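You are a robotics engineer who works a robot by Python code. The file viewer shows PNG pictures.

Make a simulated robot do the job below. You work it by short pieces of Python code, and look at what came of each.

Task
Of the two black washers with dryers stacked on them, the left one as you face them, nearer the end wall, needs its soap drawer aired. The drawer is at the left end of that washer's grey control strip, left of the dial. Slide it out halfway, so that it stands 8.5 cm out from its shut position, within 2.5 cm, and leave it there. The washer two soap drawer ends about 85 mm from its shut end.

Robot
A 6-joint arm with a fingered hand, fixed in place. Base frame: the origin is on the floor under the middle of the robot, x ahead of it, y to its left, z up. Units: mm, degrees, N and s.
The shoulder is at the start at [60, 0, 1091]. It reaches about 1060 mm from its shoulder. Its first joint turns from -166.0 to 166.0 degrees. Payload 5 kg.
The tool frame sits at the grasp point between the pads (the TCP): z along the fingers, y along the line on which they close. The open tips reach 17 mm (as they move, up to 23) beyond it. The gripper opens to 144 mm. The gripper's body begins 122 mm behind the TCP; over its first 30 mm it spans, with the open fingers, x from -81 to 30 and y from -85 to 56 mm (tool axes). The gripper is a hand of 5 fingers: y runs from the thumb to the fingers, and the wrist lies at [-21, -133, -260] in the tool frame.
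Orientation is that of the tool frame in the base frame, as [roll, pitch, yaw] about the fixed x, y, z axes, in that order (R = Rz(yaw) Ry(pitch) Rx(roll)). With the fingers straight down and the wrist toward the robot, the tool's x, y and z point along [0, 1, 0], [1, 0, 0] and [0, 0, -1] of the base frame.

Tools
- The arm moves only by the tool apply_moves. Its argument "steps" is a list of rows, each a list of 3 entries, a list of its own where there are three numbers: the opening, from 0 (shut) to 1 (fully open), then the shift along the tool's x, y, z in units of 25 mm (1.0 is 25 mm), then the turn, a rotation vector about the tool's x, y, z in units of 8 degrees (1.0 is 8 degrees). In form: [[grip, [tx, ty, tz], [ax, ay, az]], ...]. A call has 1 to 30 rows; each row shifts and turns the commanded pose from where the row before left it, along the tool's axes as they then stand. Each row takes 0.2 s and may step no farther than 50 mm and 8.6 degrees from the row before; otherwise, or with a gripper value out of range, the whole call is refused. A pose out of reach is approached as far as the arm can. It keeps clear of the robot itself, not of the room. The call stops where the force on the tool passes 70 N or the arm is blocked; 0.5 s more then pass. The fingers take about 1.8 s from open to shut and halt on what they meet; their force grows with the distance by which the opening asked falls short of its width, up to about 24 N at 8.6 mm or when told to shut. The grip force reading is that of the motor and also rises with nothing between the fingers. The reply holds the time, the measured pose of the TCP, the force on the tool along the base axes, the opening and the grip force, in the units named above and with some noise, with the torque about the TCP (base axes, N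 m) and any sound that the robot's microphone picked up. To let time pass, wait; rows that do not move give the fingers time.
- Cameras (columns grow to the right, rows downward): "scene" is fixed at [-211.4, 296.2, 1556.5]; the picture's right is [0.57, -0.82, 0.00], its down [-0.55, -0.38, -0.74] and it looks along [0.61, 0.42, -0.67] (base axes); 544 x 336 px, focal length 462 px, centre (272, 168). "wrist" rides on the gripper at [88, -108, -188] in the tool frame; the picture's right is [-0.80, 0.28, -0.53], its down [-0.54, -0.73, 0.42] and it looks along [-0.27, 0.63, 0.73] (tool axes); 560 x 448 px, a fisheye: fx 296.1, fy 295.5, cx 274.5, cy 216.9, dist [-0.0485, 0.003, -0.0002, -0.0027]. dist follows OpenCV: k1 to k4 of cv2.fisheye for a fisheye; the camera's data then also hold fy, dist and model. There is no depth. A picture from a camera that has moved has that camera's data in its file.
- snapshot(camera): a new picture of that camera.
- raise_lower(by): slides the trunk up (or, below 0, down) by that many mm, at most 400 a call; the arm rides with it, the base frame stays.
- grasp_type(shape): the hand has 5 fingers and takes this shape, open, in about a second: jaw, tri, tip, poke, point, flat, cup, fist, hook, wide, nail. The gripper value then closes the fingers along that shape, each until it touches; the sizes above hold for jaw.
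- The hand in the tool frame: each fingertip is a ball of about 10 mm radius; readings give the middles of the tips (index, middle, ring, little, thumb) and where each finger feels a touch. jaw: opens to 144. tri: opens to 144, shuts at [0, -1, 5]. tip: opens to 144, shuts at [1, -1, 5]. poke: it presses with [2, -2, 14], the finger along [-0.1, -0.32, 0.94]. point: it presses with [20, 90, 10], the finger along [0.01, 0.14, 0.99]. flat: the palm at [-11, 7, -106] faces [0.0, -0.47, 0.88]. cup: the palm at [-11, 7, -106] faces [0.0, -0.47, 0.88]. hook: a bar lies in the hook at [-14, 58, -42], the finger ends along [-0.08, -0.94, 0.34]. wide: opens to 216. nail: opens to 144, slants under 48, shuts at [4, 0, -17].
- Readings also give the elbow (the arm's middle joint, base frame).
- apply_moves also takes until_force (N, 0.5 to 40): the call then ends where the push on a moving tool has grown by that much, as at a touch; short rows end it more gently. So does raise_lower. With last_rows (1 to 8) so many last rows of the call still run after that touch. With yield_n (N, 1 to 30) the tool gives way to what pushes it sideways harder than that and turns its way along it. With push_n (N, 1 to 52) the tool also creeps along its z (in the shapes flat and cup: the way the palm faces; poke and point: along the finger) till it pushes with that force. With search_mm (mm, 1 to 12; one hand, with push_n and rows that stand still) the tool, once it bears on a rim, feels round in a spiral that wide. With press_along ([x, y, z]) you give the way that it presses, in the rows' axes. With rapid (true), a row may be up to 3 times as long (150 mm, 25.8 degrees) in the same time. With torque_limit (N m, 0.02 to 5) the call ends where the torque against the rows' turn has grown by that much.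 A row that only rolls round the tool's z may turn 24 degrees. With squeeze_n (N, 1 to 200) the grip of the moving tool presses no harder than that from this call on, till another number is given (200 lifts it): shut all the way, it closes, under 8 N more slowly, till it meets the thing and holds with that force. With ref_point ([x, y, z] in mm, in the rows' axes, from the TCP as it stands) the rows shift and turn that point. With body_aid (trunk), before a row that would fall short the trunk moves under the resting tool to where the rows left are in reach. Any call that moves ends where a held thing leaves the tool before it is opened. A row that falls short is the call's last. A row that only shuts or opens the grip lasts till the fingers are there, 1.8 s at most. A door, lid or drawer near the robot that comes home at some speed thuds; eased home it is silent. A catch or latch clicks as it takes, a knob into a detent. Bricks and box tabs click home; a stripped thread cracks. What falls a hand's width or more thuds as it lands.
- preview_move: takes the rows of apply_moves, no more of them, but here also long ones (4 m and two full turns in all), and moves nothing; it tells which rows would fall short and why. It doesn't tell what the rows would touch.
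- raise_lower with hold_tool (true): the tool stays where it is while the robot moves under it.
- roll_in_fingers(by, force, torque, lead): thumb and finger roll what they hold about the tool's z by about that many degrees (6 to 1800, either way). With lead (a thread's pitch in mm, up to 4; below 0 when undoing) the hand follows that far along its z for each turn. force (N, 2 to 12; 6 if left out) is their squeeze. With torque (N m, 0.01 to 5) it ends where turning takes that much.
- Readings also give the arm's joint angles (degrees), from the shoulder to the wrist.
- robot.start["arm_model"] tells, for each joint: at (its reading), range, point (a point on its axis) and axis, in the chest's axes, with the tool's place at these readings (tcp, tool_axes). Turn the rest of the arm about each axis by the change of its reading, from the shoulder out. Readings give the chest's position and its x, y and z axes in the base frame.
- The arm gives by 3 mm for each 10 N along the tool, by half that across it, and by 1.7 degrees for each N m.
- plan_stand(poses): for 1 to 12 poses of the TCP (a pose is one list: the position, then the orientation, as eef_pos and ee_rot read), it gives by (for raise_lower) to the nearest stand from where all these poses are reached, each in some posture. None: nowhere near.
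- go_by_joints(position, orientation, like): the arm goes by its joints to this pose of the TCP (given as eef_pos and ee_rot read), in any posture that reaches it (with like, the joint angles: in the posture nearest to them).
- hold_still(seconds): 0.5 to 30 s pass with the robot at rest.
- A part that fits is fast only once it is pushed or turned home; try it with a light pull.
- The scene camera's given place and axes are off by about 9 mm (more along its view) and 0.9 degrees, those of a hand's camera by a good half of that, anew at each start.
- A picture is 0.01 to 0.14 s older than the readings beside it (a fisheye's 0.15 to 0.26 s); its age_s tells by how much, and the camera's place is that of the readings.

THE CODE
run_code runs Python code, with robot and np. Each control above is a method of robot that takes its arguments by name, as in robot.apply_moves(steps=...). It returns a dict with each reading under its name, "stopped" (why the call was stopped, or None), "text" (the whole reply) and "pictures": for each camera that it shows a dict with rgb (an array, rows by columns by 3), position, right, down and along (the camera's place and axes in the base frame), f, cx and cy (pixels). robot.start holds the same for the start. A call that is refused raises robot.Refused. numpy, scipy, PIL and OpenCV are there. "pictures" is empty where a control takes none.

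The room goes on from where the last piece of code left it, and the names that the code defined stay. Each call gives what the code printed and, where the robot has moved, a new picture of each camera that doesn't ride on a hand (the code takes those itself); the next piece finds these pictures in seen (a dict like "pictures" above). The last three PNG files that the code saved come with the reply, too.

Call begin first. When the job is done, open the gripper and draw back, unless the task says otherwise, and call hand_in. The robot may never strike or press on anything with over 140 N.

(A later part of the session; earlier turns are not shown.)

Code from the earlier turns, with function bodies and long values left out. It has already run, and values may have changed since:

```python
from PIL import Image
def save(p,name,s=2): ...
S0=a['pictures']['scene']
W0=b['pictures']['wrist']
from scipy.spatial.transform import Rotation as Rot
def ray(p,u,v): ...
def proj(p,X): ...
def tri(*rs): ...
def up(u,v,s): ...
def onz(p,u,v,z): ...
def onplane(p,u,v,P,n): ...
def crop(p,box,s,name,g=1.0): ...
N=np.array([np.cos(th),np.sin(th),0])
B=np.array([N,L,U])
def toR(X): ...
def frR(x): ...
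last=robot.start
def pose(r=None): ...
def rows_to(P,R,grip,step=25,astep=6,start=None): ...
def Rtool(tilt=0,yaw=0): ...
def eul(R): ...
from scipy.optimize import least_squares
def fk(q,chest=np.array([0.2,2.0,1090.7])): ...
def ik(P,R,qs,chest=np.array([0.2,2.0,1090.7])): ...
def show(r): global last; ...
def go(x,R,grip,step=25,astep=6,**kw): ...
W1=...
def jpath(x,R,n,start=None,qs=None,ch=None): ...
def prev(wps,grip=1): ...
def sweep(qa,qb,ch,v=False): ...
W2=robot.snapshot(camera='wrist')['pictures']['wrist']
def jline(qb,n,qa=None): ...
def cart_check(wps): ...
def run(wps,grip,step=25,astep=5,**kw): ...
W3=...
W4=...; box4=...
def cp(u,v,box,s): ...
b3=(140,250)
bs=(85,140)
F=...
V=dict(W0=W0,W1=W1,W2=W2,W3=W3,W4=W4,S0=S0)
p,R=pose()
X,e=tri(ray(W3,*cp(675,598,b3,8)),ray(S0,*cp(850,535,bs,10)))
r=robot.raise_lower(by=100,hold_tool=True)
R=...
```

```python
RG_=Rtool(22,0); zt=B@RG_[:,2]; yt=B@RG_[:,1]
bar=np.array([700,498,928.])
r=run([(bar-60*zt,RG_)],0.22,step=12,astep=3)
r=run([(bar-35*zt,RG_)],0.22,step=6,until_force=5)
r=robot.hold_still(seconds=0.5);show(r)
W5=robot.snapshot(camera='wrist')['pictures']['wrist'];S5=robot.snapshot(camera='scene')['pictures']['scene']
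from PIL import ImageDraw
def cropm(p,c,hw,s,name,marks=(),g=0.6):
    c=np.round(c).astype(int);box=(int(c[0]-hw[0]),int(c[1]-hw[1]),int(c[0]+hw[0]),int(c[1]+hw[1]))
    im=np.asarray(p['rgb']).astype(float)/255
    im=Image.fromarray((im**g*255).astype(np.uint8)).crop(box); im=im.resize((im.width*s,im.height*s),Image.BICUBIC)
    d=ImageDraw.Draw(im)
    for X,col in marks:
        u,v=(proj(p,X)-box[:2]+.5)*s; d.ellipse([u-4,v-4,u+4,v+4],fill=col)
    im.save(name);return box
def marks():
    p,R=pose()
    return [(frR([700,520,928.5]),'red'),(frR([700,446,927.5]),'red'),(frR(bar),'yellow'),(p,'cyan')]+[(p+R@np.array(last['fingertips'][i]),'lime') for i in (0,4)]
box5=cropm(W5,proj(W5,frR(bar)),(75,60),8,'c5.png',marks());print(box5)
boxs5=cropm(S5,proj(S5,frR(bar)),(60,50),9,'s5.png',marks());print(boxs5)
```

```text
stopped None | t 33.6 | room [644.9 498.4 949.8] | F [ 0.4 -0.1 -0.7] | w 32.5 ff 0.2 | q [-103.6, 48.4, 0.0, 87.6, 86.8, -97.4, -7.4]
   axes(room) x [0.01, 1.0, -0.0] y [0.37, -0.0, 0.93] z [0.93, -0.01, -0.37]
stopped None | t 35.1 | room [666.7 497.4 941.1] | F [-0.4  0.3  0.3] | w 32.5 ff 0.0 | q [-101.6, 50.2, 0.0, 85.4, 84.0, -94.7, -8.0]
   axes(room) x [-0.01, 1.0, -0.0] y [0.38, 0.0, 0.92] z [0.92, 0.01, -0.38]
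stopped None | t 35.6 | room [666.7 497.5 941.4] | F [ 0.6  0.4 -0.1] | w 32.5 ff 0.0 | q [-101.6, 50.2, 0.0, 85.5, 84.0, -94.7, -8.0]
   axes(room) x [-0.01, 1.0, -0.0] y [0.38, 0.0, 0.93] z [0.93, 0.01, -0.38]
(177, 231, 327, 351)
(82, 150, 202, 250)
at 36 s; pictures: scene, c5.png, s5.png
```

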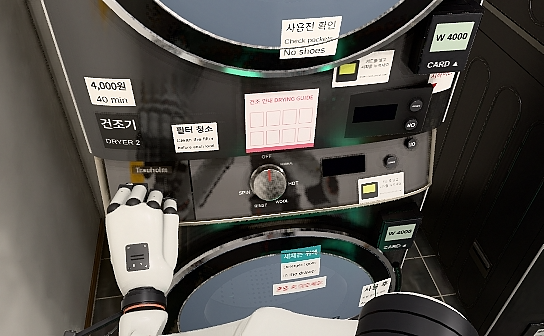

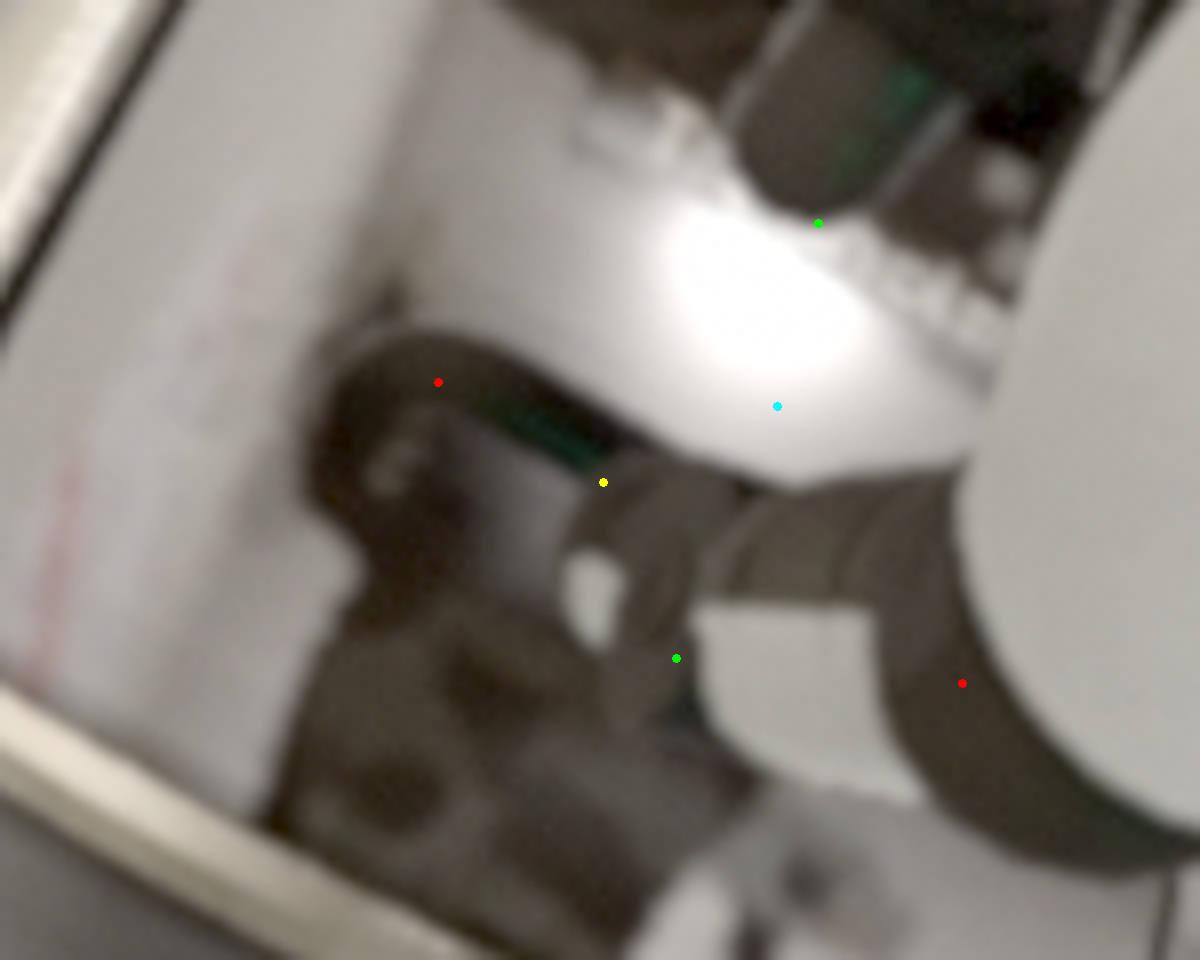

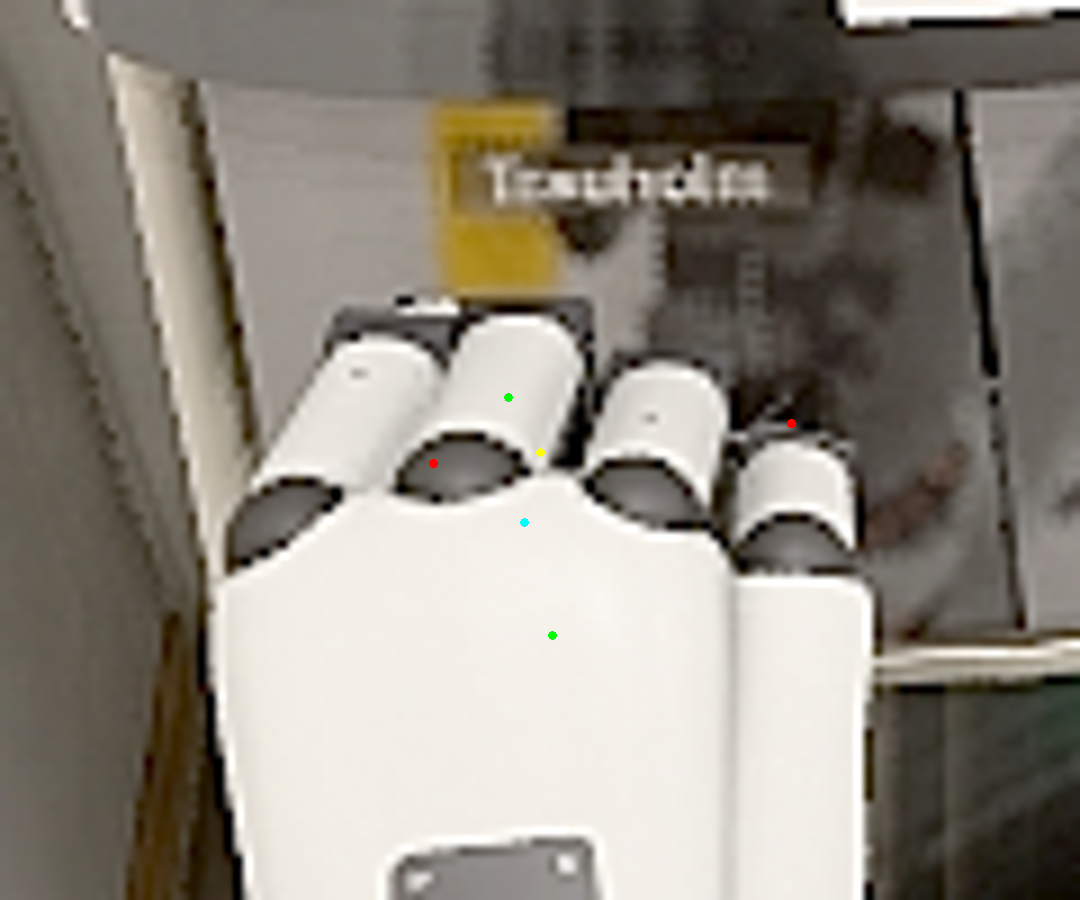

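```python
V['W5']=W5
F['barL']['W5']=cp(410,385,box5,8)
F['seamB']['W5']=None;F['seamB'].pop('W5')
F['filter BL']=dict(W1=up(429,316,2),W3=up(556,510,2),S0=up(527,459,3))
F['guideBR']=dict(W0=up(187,343,2),W3=up(836,641,2),W2=up(1010,829,2),S0=up(941,440,3))
F['guideTR']=dict(W0=up(210,168,2),S0=up(957,266,3))
F['shoesBR']=dict(W0=up(298,36,2),S0=up(1012,163,3))
F['4000BR']=dict(W1=up(454,157,2),W3=up(537,385,2),S0=up(409,317,3))
F['greenlab']=dict(W0=up(337,424,2),W3=up(910,806,2),W4=up(947,811,2),S0=up(1107,565,3))
F.pop('mirL');F.pop('dial')
def adj(p,x):
    q=dict(p);A=np.array([p['right'],p['down'],p['along']]).T
    q['position']=p['position']+A@x[:3];A2=A@Rot.from_rotvec(np.radians(x[3:])).as_matrix()
    q['right'],q['down'],q['along']=A2.T;return q
p5,R5=pose()
pW4=frR([600.4,489.4,940.5])
# fingertip observations in the tool frame, seen by the wrist camera
tipobs=[([-0.3,25.0,5.8],cp(818,135,box5,8),1.5),([8.5,39.3,5.3],up(553,462,2),1.5),([-14.9,39.1,4.7],up(594,489,2),1.5),([8.6,81.5,5],up(577,394,2),2.),([-0.5,-83,3.2],up(472,738,2),3.),([-0.6,-27.4,4.2],cp(655,555,box5,8),3.)]
keys=list(F)
X0=np.array([tri(*[ray(V[n],*uv) for n,uv in F[k].items()])[0] for k in keys])
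def res(v):
    xw,xs,X=v[:6],v[6:12],v[12:].reshape(-1,3);out=[xw[:3]/3.5,xw[3:]/.35,xs[:3]/6,xs[3:]/.6]
    C={n:adj(p,xs if n[0]=='S' else xw) for n,p in V.items()}
    for k,x in zip(keys,X):
        for n,uv in F[k].items(): out.append((proj(C[n],x)-uv)/1.0)
    for t,uv,s in tipobs: out.append((proj(C['W5'],p5+R5@np.array(t))-uv)/s)
    return np.concatenate(out)
s=least_squares(res,np.r_[np.zeros(12),X0.ravel()],loss='soft_l1')
xw,xs=s.x[:6],s.x[6:12];print(np.round(xw,2).tolist(),np.round(xs,2).tolist(),np.sqrt(np.mean(s.fun**2)),s.fun[-12:])
XX={k:x for k,x in zip(keys,s.x[12:].reshape(-1,3))}
for k in keys: print(k,toR(XX[k]))
```

```text
[0.61, 7.16, -1.32, -0.28, -0.08, 0.48] [4.07, -1.92, -1.38, -0.18, 0.12, -0.62] 0.6417487014416874 [-0.   0.7 -0.5 -0.4 -0.  -0.4 -0.3 -0.1  0.8  0.1  1.   0.7]
barL [702.2 517.8 920.3]
barR [701.3 440.8 919.9]
footL [722.1 516.1 913.4]
T [736.3 495.6 966.8]
m [730.6 442.1 964.9]
seamB [683.2 397.6 869.4]
lab TL [709.1 554.6 793.8]
lab BR [686.  484.2 738.2]
4000TL [ 724.3  535.6 1179.6]
filter BL [ 701.8  415.3 1027.7]
guideBR [ 700.7  162.8 1012.7]
guideTR [ 707.   161.8 1134. ]
shoesBR [ 636.8  159.4 1235.3]
4000BR [ 710.6  465.4 1127.9]
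greenlab [696.9  37.2 885.7]
at 36 s; pictures: none, as the robot has not moved
```

```python
bar=np.array([702,496,920.5])
r=run([(bar-35*zt,RG_)],0.22,step=5)
r=robot.apply_moves(steps=[[0.22,[0,0,0.16],[0,0,0]]]*6+[[0.22,[0,0,0.08],[0,0,0]]]*11,until_force=3);show(r);print(r['text'])
r=robot.hold_still(seconds=0.5);show(r)
def wsnap():
    return adj(robot.snapshot(camera='wrist')['pictures']['wrist'],xw)
def marks():
    p,R=pose()
    return [(XX['barL'],'red'),(XX['barR'],'red'),(frR(bar),'yellow'),(p,'cyan')]+[(p+R@np.array(last['fingertips'][i]),'lime') for i in (0,4)]
W6=wsnap();box6=cropm(W6,proj(W6,frR(bar)),(75,60),8,'c6.png',marks());print(box6)
p,R=pose();print('bar in tool',R.T@(frR(bar)-p))
```

```text
stopped None | t 36.4 | room [670.1 496.7 933.6] | F [ 0.4 -0.1 -0.2] | w 32.5 ff 0.0 | q [-101.5, 51.8, 0.0, 84.4, 84.4, -96.1, -6.7]
   axes(room) x [-0.0, 1.0, 0.0] y [0.37, -0.0, 0.93] z [0.93, 0.0, -0.37]
stopped stopped in row 10: the force on the tool changed by as much as was asked; the commanded pose now lies on the row's line, as far along as the tool got | t 38.9 | room [696.2 496.  924.1] | F [-0.7  0.4 -0.3] | w 32.5 ff 0.0 | q [-99.5, 54.7, 0.0, 80.2, 82.0, -93.5, -8.1]
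   axes(room) x [0.0, 1.0, 0.0] y [0.37, -0.0, 0.93] z [0.93, -0.0, -0.37]
clock: 38.9
eef_pos: [148.9, 841.7, 924.1]
ee_rot: [111.8, -0.2, 134.4]
force: [-0.8, -0.2, -0.3]
wrist_torque: [0.01, 0.02, -0.02]
width: 32.5
finger_force: 0.0
shape: tip
fingertips: [[-0.3, 25.0, 5.8], [-12.0, -6.1, -66.9], [-35.1, -9.3, -78.5], [-51.7, -11.7, -88.4], [-0.6, -27.4, 4.2]]
touch: [-, -, -, -, [-8.7, -29.8, 16.2]]
joint angles: [-99.5, 54.7, 0.0, 80.2, 82.0, -93.5, -8.1]
elbow: [10.8, 305.9, 1160.0]
joints allow a turn about the tool's z of: [70.0, -100.0]
trunk travel left (down, up): [-397.0, 193.0]
chest position: [-0.9, 2.5, 987.2]
chest axes: [[1.0, 0.0, 0.0007], [0.0, 1.0, -0.0026], [-0.0007, 0.0026, 1.0]]
stopped in row 10: the force on the tool changed by as much as was asked; the commanded pose now lies on the row's line, as far along as the tool got
stopped None | t 39.4 | room [696.8 496.9 925.1] | F [-2.5  0.2  0.9] | w 29.6 ff 0.0 | q [-99.5, 54.6, 0.0, 80.2, 82.1, -93.5, -8.2]
   axes(room) x [0.0, 1.0, 0.0] y [0.37, -0.0, 0.93] z [0.93, -0.0, -0.37]
(193, 212, 343, 332)
bar in tool [-0.9 -2.3  6.5]
at 39 s; pictures: scene, c6.png
```

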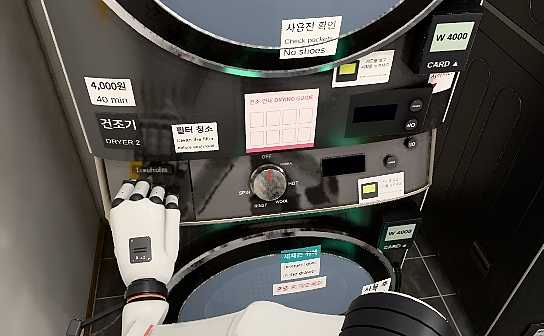

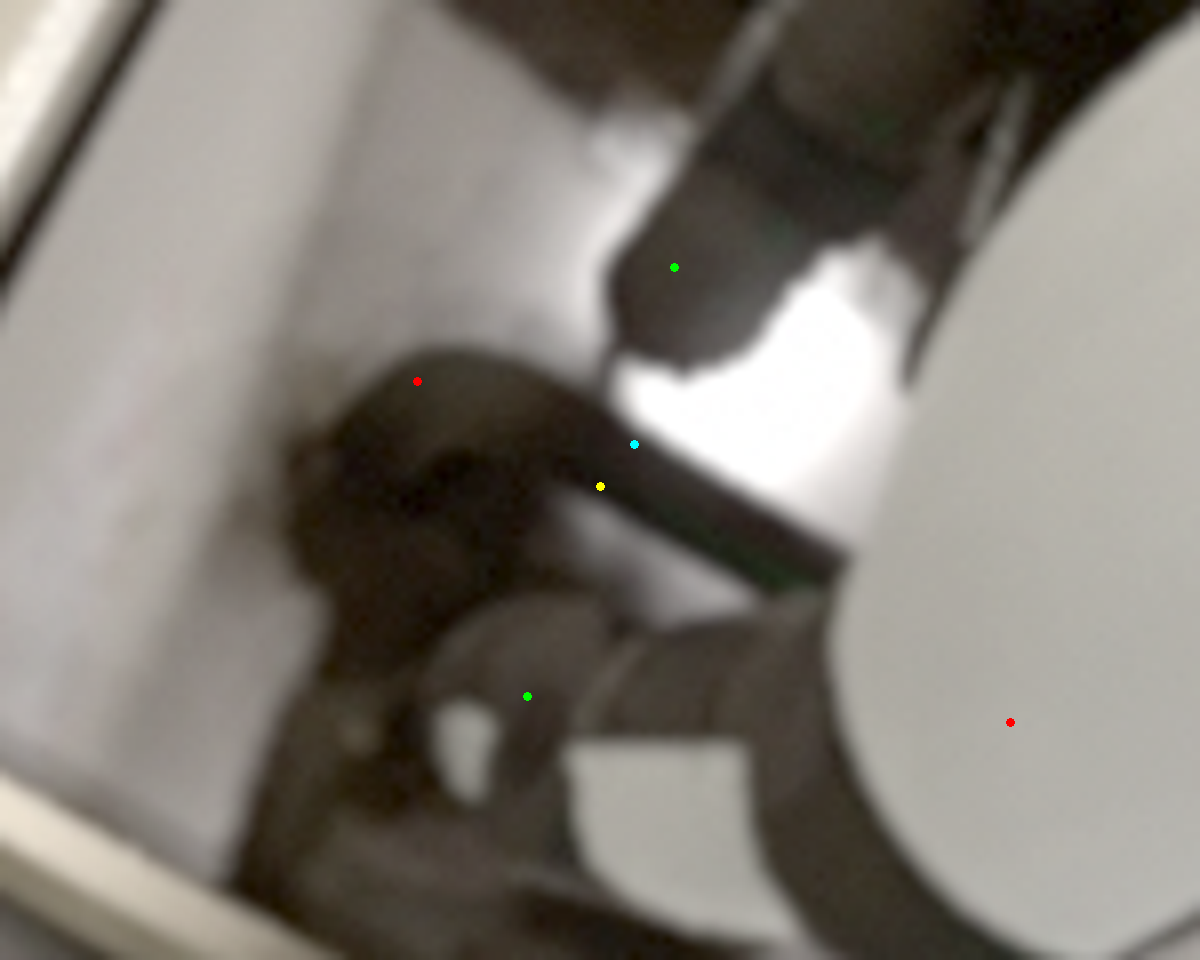

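```python
print(last['fingertips'],last.get('touch'))
r=robot.apply_moves(steps=[[g,[0,0,0],[0,0,0]] for g in (0.17,0.13,0.09,0.05,0,0,0,0)]);show(r);print(r['text'])
W7=wsnap();box7=cropm(W7,proj(W7,frR(bar)),(75,60),8,'c7.png',marks());print(box7)
```

```text
[[-0.3, 25.0, 5.8], [-12.0, -6.1, -66.9], [-35.1, -9.3, -78.5], [-51.7, -11.7, -88.4], [-0.5, -27.3, 5.4]] [None, None, None, None, [-7.9, -28.9, 16.8]]
stopped None | t 42.1 | room [697.9 495.9 922.8] | F [-0.5 -1.1 -2.5] | w 15.2 ff 24.1 | q [-99.5, 54.7, 0.0, 80.2, 82.0, -93.6, -8.0]
   axes(room) x [0.0, 1.0, 0.0] y [0.37, -0.0, 0.93] z [0.93, -0.0, -0.37]
clock: 42.1
eef_pos: [150.2, 842.8, 922.8]
ee_rot: [111.7, -0.2, 134.4]
force: [0.4, -1.1, -2.5]
mean force: [0.07, -0.41, -0.81]
wrist_torque: [-0.03, 0.0, -0.01]
width: 15.2
finger_force: 24.1
shape: tip
fingertips: [[2.1, 7.7, 1.8], [-11.7, -2.8, -83.0], [-36.1, -6.4, -93.2], [-52.9, -7.7, -99.4], [1.3, -13.4, 2.2]]
touch: [[2.4, 2.7, -0.6], -, -, -, [0.7, -6.6, -2.4]]
joint angles: [-99.5, 54.7, 0.0, 80.2, 82.0, -93.6, -8.0]
elbow: [11.3, 307.6, 1163.5]
joints allow a turn about the tool's z of: [70.0, -100.0]
trunk travel left (down, up): [-397.0, 193.0]
chest position: [-0.8, 3.4, 987.6]
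chest axes: [[1.0, 0.0, 0.0005], [0.0, 1.0, -0.0032], [-0.0005, 0.0032, 1.0]]
(195, 212, 345, 332)
at 42 s; pictures: scene, c7.png
```

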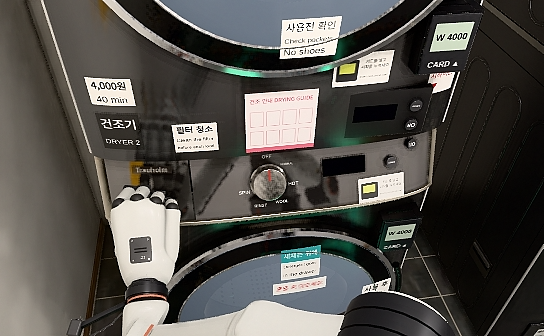

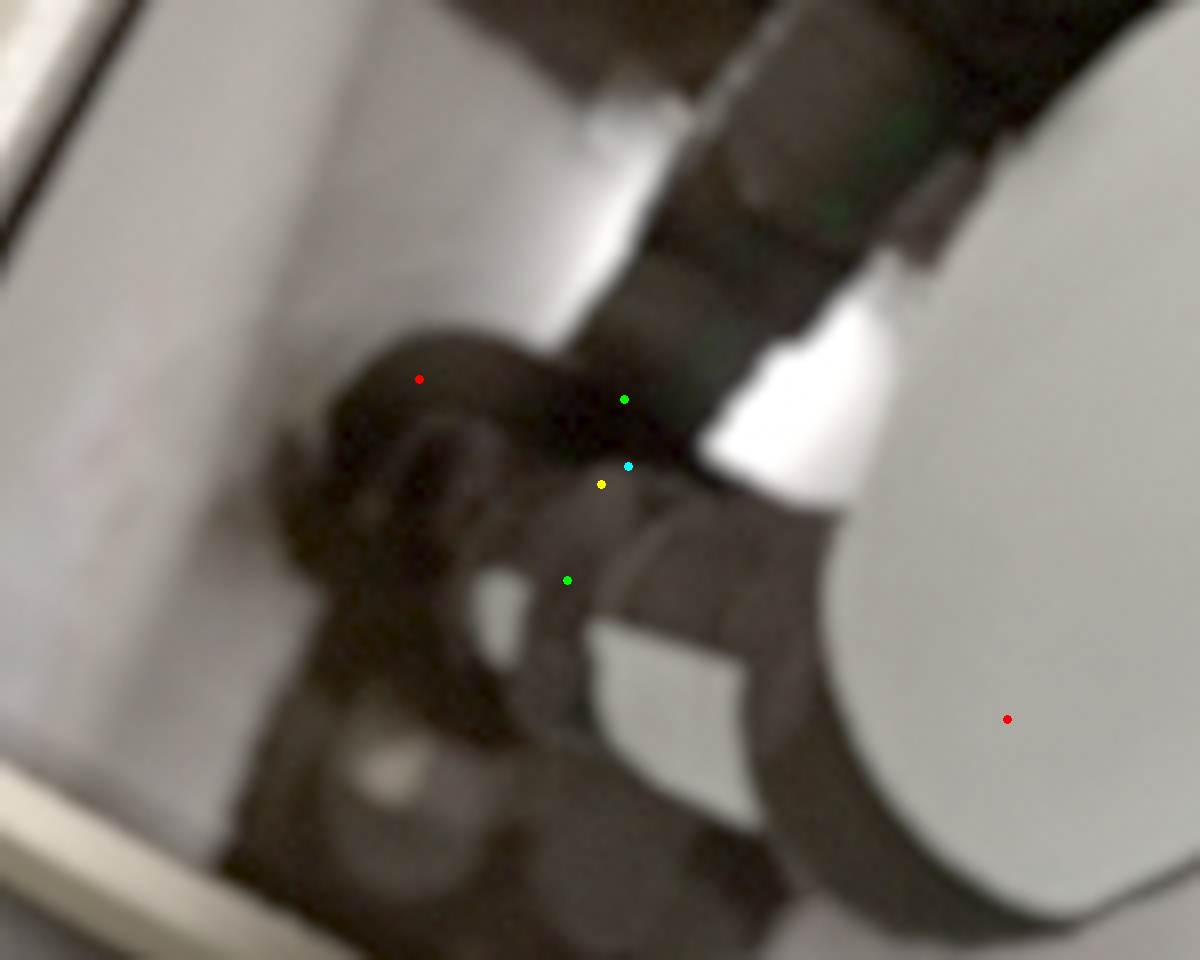

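```python
pG,RGm=pose();print('grasp',toR(pG))
d=RGm.T@(-N)
r=robot.apply_moves(steps=[[0,(d*3/25).tolist(),[0,0,0]]]*8,until_force=25);show(r);print(r['text'])
W8=wsnap();save(W8,'w.png',2)
```

```text
grasp [697.9 495.9 922.8]
stopped None | t 44.1 | room [672.2 495.3 923.4] | F [ 1.8 -3.7 -3.9] | w 14.7 ff 24.2 | q [-101.3, 53.0, 0.0, 83.6, 84.3, -96.3, -6.2]
   axes(room) x [0.0, 1.0, 0.0] y [0.37, -0.0, 0.93] z [0.93, -0.0, -0.37]
clock: 44.1
eef_pos: [132.3, 824.4, 923.4]
ee_rot: [111.6, -0.2, 134.4]
force: [3.9, -1.4, -3.9]
wrist_torque: [0.05, 0.0, -0.01]
width: 14.7
finger_force: 24.2
shape: tip
fingertips: [[2.8, 7.2, 3.0], [-11.7, -2.8, -83.0], [-36.1, -6.4, -93.2], [-52.9, -7.7, -99.4], [0.3, -13.7, 1.7]]
touch: [[1.1, 1.7, -1.0], -, -, -, [0.7, -7.1, -1.7]]
joint angles: [-101.3, 53.0, 0.0, 83.6, 84.3, -96.3, -6.2]
elbow: [2.4, 297.8, 1169.0]
joints allow a turn about the tool's z of: [80.0, -100.0]
trunk travel left (down, up): [-397.0, 193.0]
chest position: [-0.6, 3.3, 987.7]
chest axes: [[1.0, -0.0002, 0.0003], [0.0002, 1.0, -0.0032], [-0.0003, 0.0032, 1.0]]
at 44 s; pictures: scene, w.png
```

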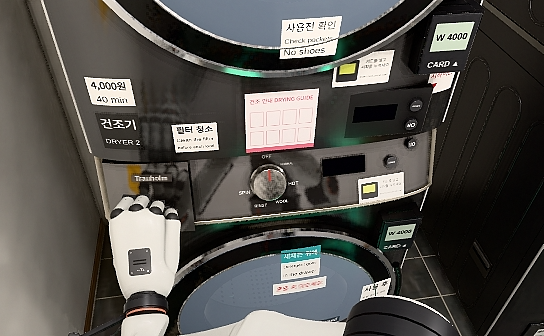

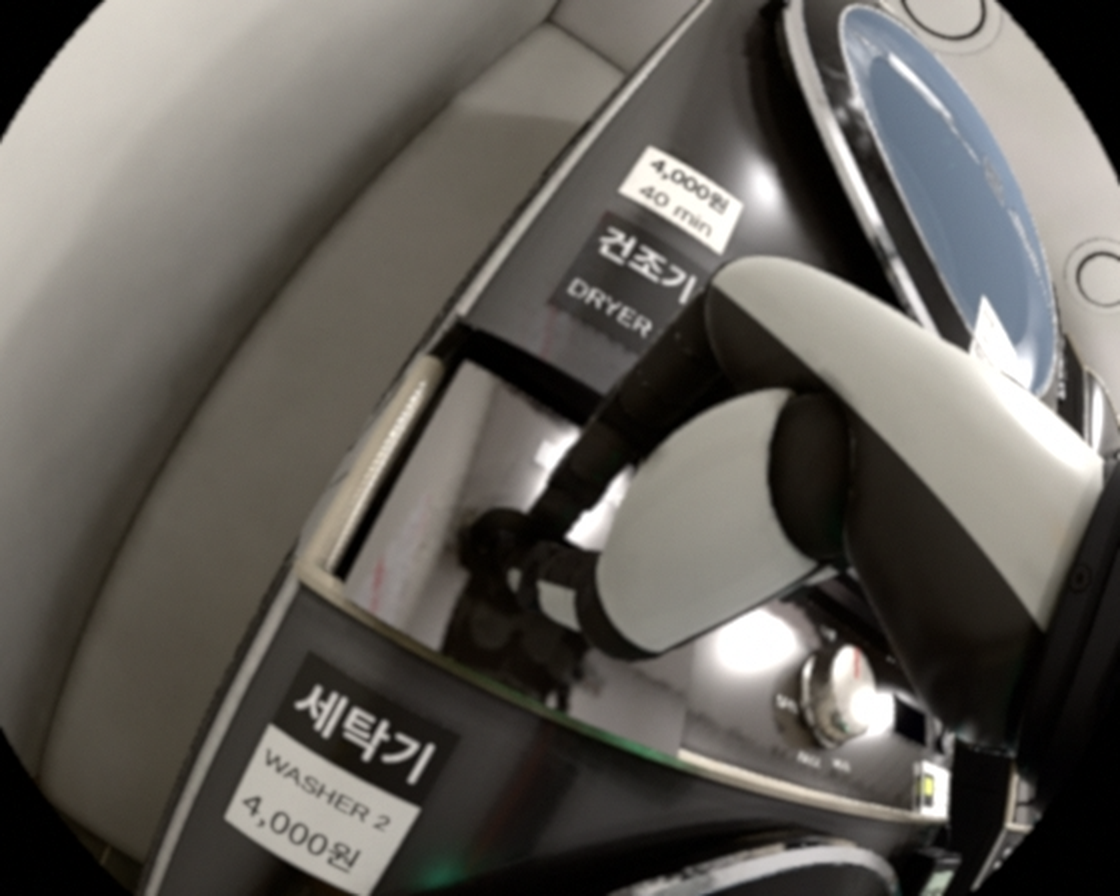

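```python
p,R=pose()
d=R.T@frR([-30,-0.7,-0.5])
r=robot.apply_moves(steps=[[0,(d/10/25).tolist(),[0,0,0]]]*10,until_force=20);show(r);print(r.get('touch'))
r=robot.hold_still(seconds=0.5);show(r)
Fr=B@np.array(r['force'])
if r['stopped'] is None and r['width']>10 and np.linalg.norm(Fr)<15:
    p,R=pose();rem=85.5-(pG-p)@N;print('remaining',rem)
    d=R.T@frR([-rem,np.clip(Fr[1]*.25,-1.5,1.5),np.clip(Fr[2]*.2,-1.5,1.5)])
    r=robot.apply_moves(steps=[[0,(d/10/25).tolist(),[0,0,0]]]*10,until_force=20);show(r);print(r.get('touch'))
    r=robot.hold_still(seconds=0.5);show(r)
print('pulled',toR(pG-pose()[0]))
W9=wsnap();save(W9,'w.png',2)
```

```text
stopped None | t 46.5 | room [642.2 494.3 923.2] | F [ 0.6 -0.9 -2.8] | w 14.7 ff 24.1 | q [-103.7, 51.0, 0.0, 87.8, 87.5, -99.7, -3.9]
   axes(room) x [0.0, 1.0, 0.0] y [0.37, -0.0, 0.93] z [0.93, -0.0, -0.37]
[[1.5, 2.2, -0.9], None, None, None, [0.8, -6.3, -2.2]]
stopped None | t 47.0 | room [642.2 494.3 923.2] | F [ 0.9 -1.1 -2.3] | w 14.7 ff 24.2 | q [-103.7, 51.0, 0.0, 87.8, 87.5, -99.7, -3.9]
   axes(room) x [0.0, 1.0, 0.0] y [0.37, -0.0, 0.93] z [0.93, -0.0, -0.37]
remaining 29.862071164224638
stopped None | t 49.5 | room [611.5 495.3 923.5] | F [ 2.3 -2.9 -3.5] | w 14.3 ff 24.2 | q [-106.2, 49.2, 0.0, 91.3, 90.8, -102.9, -1.8]
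   axes(room) x [0.0, 1.0, 0.0] y [0.37, -0.0, 0.93] z [0.93, -0.0, -0.37]
[[1.8, 1.8, -0.7], None, None, None, [1.4, -5.8, -2.0]]
stopped None | t 50.0 | room [611.5 495.3 923.5] | F [ 1.4 -1.5 -3.8] | w 14.3 ff 24.1 | q [-106.2, 49.2, 0.0, 91.3, 90.8, -102.9, -1.9]
   axes(room) x [0.0, 1.0, 0.0] y [0.37, -0.0, 0.93] z [0.93, -0.0, -0.37]
pulled [86.3  0.5 -0.7]
at 50 s; pictures: scene, w.png
```

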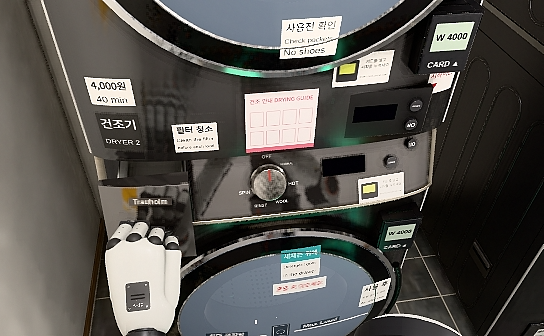

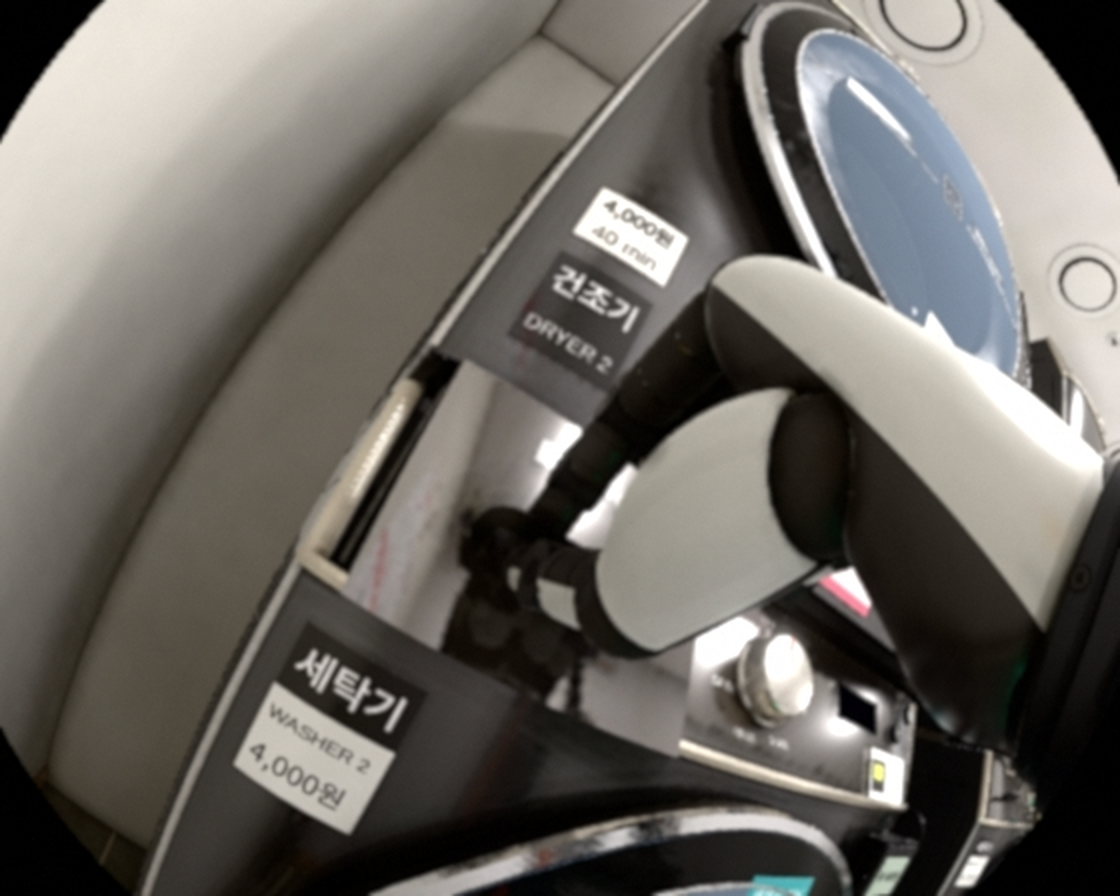

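```python
rows=[[0.06,[0,0,0],[0,0,0]],[0.1,[0,0,0],[0,0,0]],[0.14,[0,-0.02,0],[0,0,0]],[0.18,[0,-0.02,-0.04],[0,0,0]],[0.22,[0,0,-0.04],[0,0,0]],[0.22,[0,0,0],[0,0,0]],[0.22,[0,0,0],[0,0,0]]]
r=robot.apply_moves(steps=rows);show(r);print(r['fingertips'],r.get('touch'))
back=[[0.22,[0,0,-0.2],[0,0,0]]]*8
t=robot.preview_move(steps=back)['text'];print(t)
if r['width']>25 and 'every row' in t:
    r=robot.apply_moves(steps=back,until_force=5);show(r);print(r.get('touch'))
W10=wsnap();save(W10,'w.png',2)
```

```text
stopped None | t 53.6 | room [609.  495.8 923.8] | F [ 0.1  0.7 -0.5] | w 31.1 ff 0.0 | q [-106.5, 49.2, 0.0, 91.4, 91.0, -103.0, -1.7]
   axes(room) x [0.0, 1.0, 0.0] y [0.37, -0.0, 0.93] z [0.93, -0.0, -0.37]
[[0.1, 25.8, 5.5], [-12.4, -4.7, -66.5], [-36.0, -10.3, -78.6], [-50.9, -11.3, -87.0], [-0.6, -26.2, 4.2]] None
every row is in reach
fingertips at the last pose, as now bent (base frame): [[72.0, 765.0, 960.0], [23.0, 701.0, 959.0], [31.0, 675.0, 958.0], [36.0, 659.0, 960.0], [56.0, 750.0, 912.0]]
stopped None | t 55.6 | room [570.6 496.1 938.5] | F [0.  0.  0.2] | w 31.8 ff 0.0 | q [-109.9, 45.6, 0.0, 95.8, 95.0, -106.1, -0.7]
   axes(room) x [-0.0, 1.0, 0.0] y [0.37, -0.0, 0.93] z [0.93, 0.0, -0.37]
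None
at 56 s; pictures: scene, w.png
```

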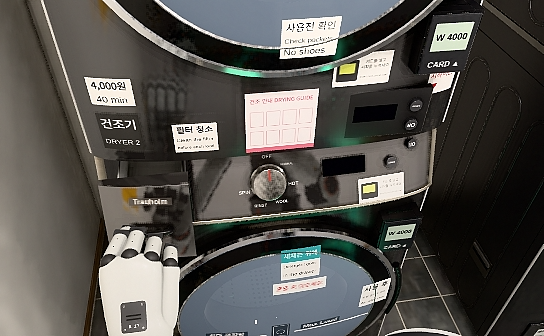

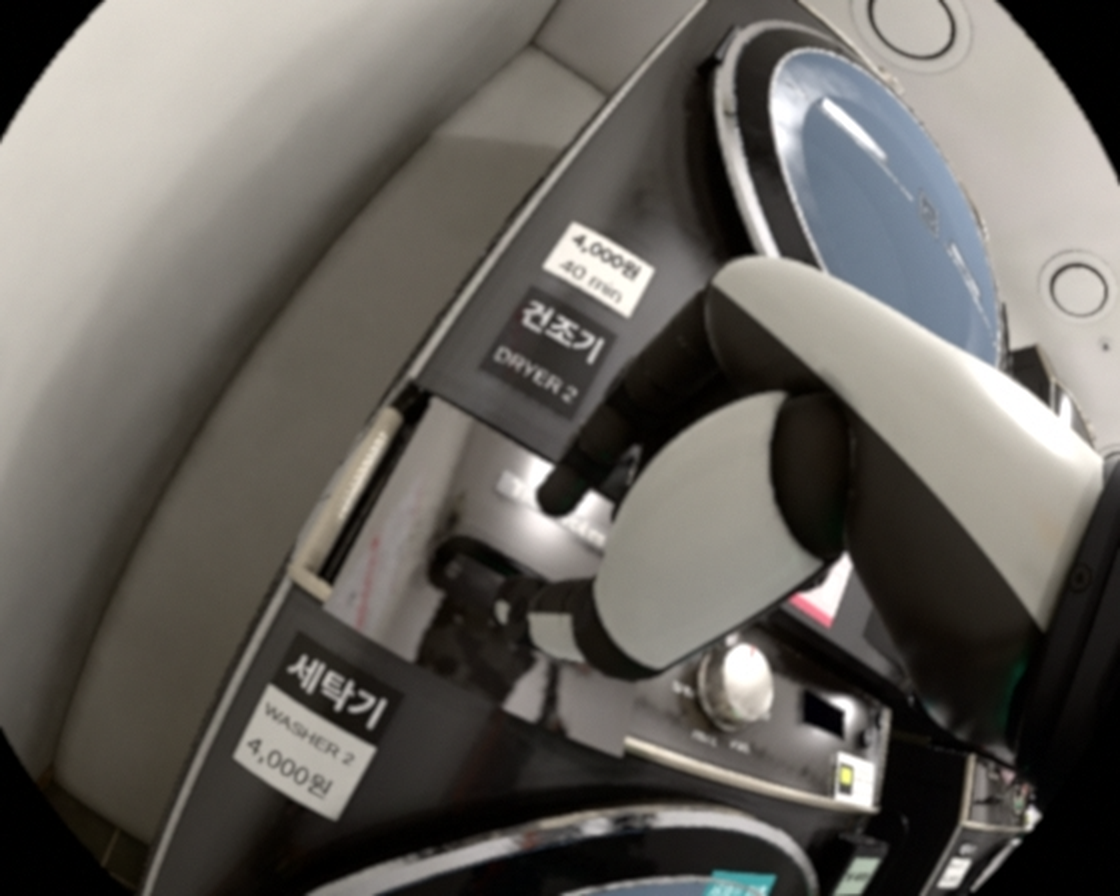

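```python
cands=[[([550,485,960],Rtool(22,10)),([510,455,1000],Rtool(25,28)),([470,440,1030],Rtool(30,40))],
[([555,470,960],Rtool(22,10)),([520,430,1000],Rtool(22,28)),([470,420,1030],Rtool(25,45))],
[([560,470,950],Rtool(18,10)),([530,430,980],Rtool(15,28)),([480,420,1010],Rtool(20,45))]]
for wps in cands:
    m,t=prev(wps,0.22);print(cart_check(wps),t)
    if 'every row' in t:
        r=run(wps,0.22,step=12,astep=3);break
S11=robot.snapshot(camera='scene')['pictures']['scene'];W11=wsnap();save(W11,'w.png',2)
crop(S11,(85,160,215,260),10,'c.png',0.6)
```

```text
(623, [[-108.0, 36.0, 0.0, 109.0, 83.0, -101.0, 4.0], [-102.0, 18.0, 0.0, 129.0, 55.0, -87.0, 9.0], [-96.0, 4.0, 0.0, 137.0, 33.0, -69.0, 10.0]]) would fall short: row 1, 2, 3, 4, 5, 6, 7 (row 1: the arm would meet the robot's body; short by 5.0 mm and 2.0 degrees; another posture of the arm rea
(624, [[-107.0, 35.0, 0.0, 111.0, 82.0, -101.0, 5.0], [-98.0, 19.0, 0.0, 131.0, 53.0, -93.0, 15.0], [-90.0, 6.0, 0.0, 140.0, 23.0, -80.0, 23.0]]) would fall short: row 1, 2, 3, 4, 5, 6, 7, 8 (row 1: the arm would meet the robot's body; short by 7.0 mm and 2.0 degrees; another posture of the arm 
(623, [[-106.0, 40.0, 0.0, 110.0, 82.0, -108.0, 11.0], [-97.0, 29.0, 0.0, 128.0, 58.0, -110.0, 26.0], [-89.0, 14.0, 0.0, 139.0, 28.0, -96.0, 29.0]]) would fall short: row 2, 3, 4, 5, 6, 7, 8 (row 2: the arm would meet the robot's body; short by 7.0 mm and 2.0 degrees; another posture of the arm rea
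at 56 s; pictures: scene, w.png, c.png
```

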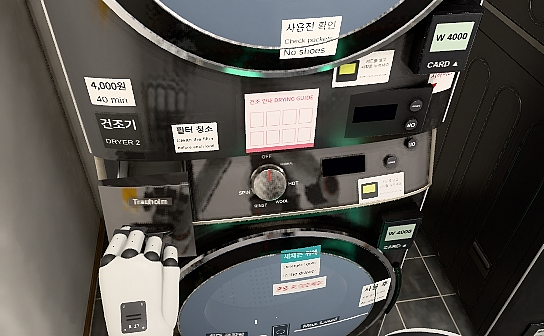

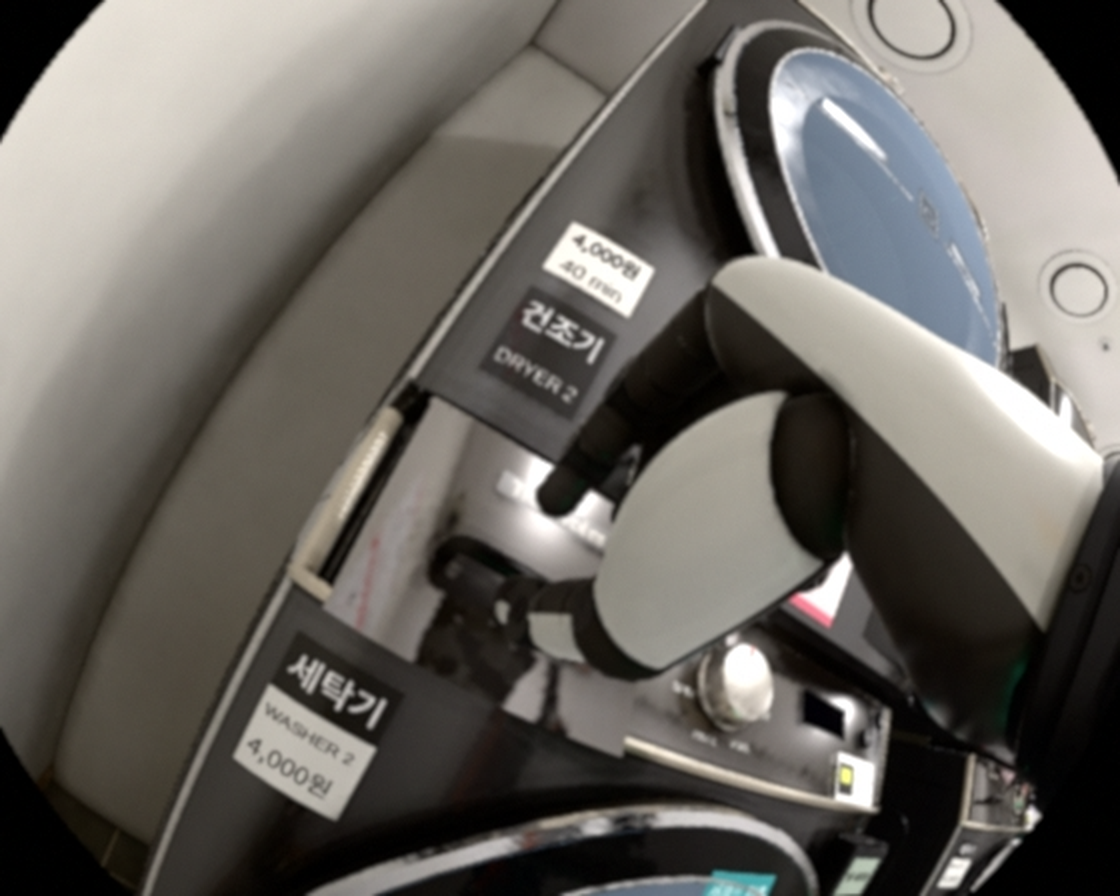

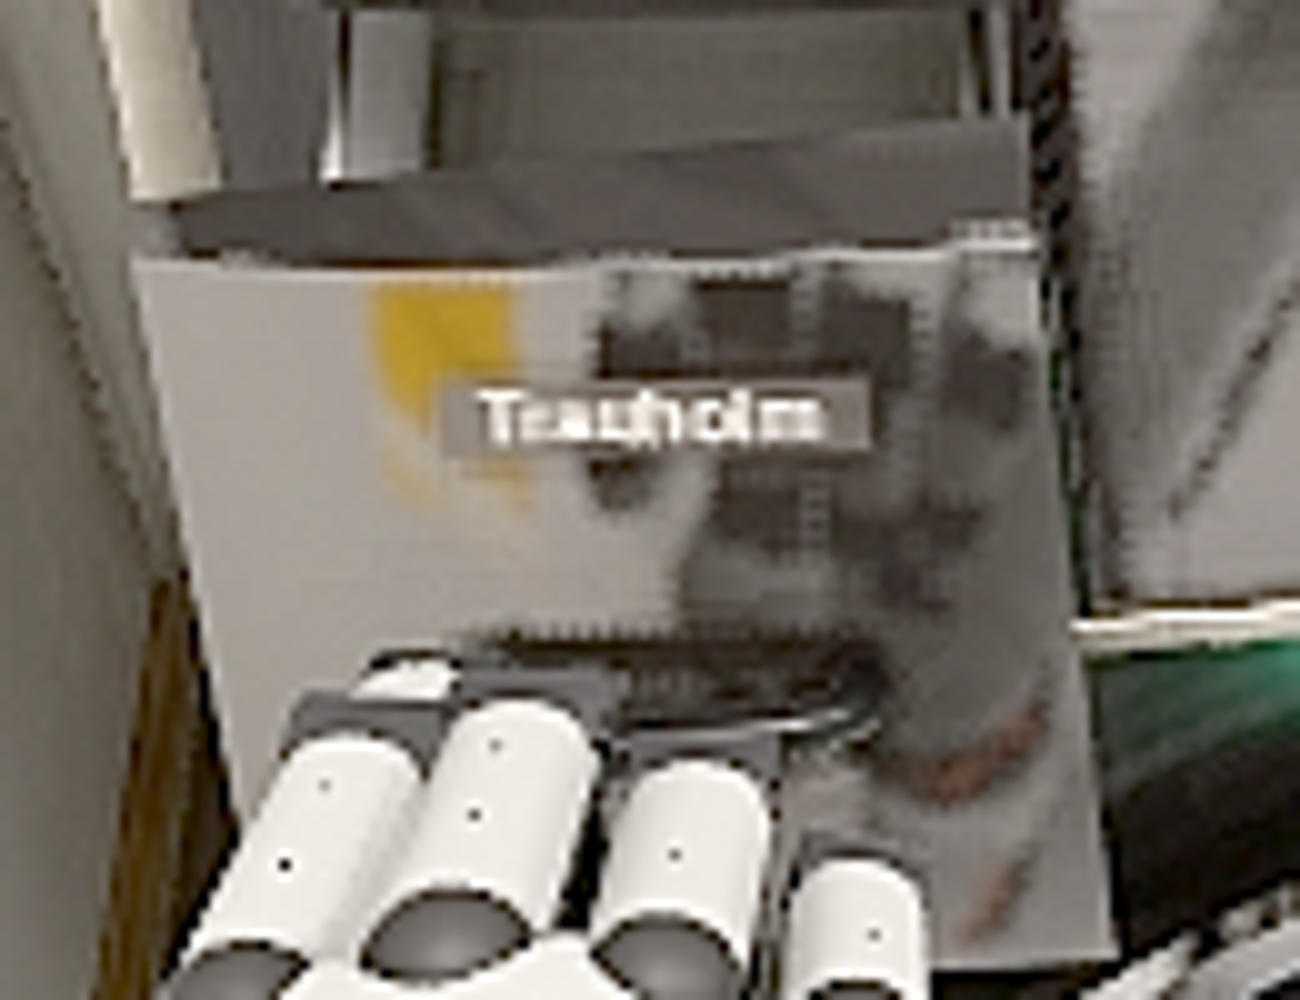

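```python
cands=[[([565,430,935],Rtool(15,12)),([530,380,935],Rtool(12,28)),([470,390,935],Rtool(15,45))],
[([565,440,935],Rtool(10,15)),([530,420,920],Rtool(8,30)),([470,430,900],Rtool(10,45))],
[([568,400,938],Rtool(18,8)),([530,340,940],Rtool(15,28)),([480,350,940],Rtool(15,45))]]
for wps in cands:
    m,t=prev(wps,0.22);print(cart_check(wps),m,t)
```

```text
(624, [[-102.0, 40.0, 0.0, 116.0, 80.0, -116.0, 22.0], [-92.0, 36.0, 0.0, 132.0, 65.0, -130.0, 43.0], [-86.0, 31.0, 0.0, 140.0, 43.0, -129.0, 47.0]]) [2, 5, 8] every row is in reach
(623, [[-101.0, 44.0, 0.0, 114.0, 80.0, -124.0, 29.0], [-94.0, 44.0, 0.0, 124.0, 70.0, -137.0, 47.0], [-91.0, 44.0, 0.0, 130.0, 58.0, -144.0, 57.0]]) [3, 5, 7] every row is in reach
(626, [[-102.0, 37.0, 0.0, 119.0, 83.0, -113.0, 18.0], [-87.0, 31.0, 0.0, 138.0, 58.0, -126.0, 41.0], [-79.0, 29.0, 0.0, 143.0, 38.0, -131.0, 49.0]]) [3, 6, 9] every row is in reach
at 56 s; pictures: scene
```

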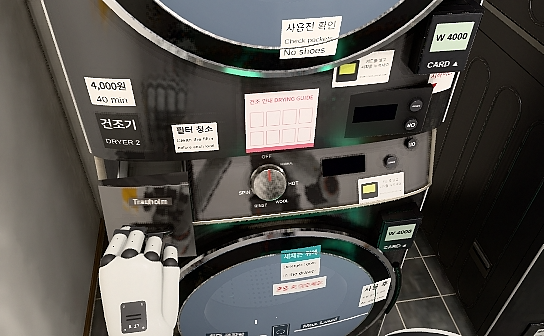

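```python
r=run(cands[0],0.22,step=10,astep=3)
if r['stopped'] is None:
    r=robot.apply_moves(steps=[[1,[0,0,0],[0,0,0]]]);show(r)
r=robot.hold_still(seconds=3);show(r)
S12=robot.snapshot(camera='scene')['pictures']['scene'];W12=wsnap();save(W12,'w.png',2)
crop(S12,(85,160,215,260),10,'c.png',0.6);save(S12,'s.png',3)
Sa=adj(S12,xs)
for k in ('T','m','barL','barR','seamB'):
    print(k,[(dd,((proj(Sa,XX[k]-N*dd)-[85,160]+.5)*10).round().tolist()) for dd in (0,75,85,95)])
```

```text
stopped None | t 60.2 | room [472.2 389.4 935.4] | F [0.3 0.6 0.1] | w 31.8 ff 0.0 | q [-86.4, 30.5, 0.0, 139.6, 43.1, -128.0, 46.0]
   axes(room) x [-0.7, 0.71, -0.0] y [0.18, 0.19, 0.97] z [0.69, 0.68, -0.26]
stopped None | t 62.4 | room [472.6 389.6 935.7] | F [ 0.4 -0.1  0.7] | w 144.1 ff 0.1 | q [-86.4, 30.5, 0.0, 139.6, 43.1, -128.0, 46.1]
   axes(room) x [-0.7, 0.71, -0.0] y [0.18, 0.18, 0.97] z [0.69, 0.68, -0.26]
stopped None | t 65.4 | room [472.6 389.6 935.7] | F [-0.8 -0.1 -0.3] | w 144.1 ff 0.0 | q [-86.4, 30.6, 0.0, 139.6, 43.1, -128.0, 46.1]
   axes(room) x [-0.7, 0.71, -0.0] y [0.18, 0.18, 0.97] z [0.69, 0.68, -0.26]
T [(0, [522.0, 103.0]), (75, [502.0, 384.0]), (85, [499.0, 424.0]), (95, [496.0, 465.0])]
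m [(0, [810.0, 101.0]), (75, [808.0, 381.0]), (85, [808.0, 421.0]), (95, [808.0, 461.0])]
barL [(0, [439.0, 415.0]), (75, [414.0, 715.0]), (85, [410.0, 758.0]), (95, [406.0, 802.0])]
barR [(0, [850.0, 375.0]), (75, [852.0, 669.0]), (85, [852.0, 711.0]), (95, [852.0, 754.0])]
seamB [(0, [1107.0, 593.0]), (75, [1125.0, 892.0]), (85, [1127.0, 935.0]), (95, [1130.0, 979.0])]
at 65 s; pictures: scene, w.png, c.png, s.png
```

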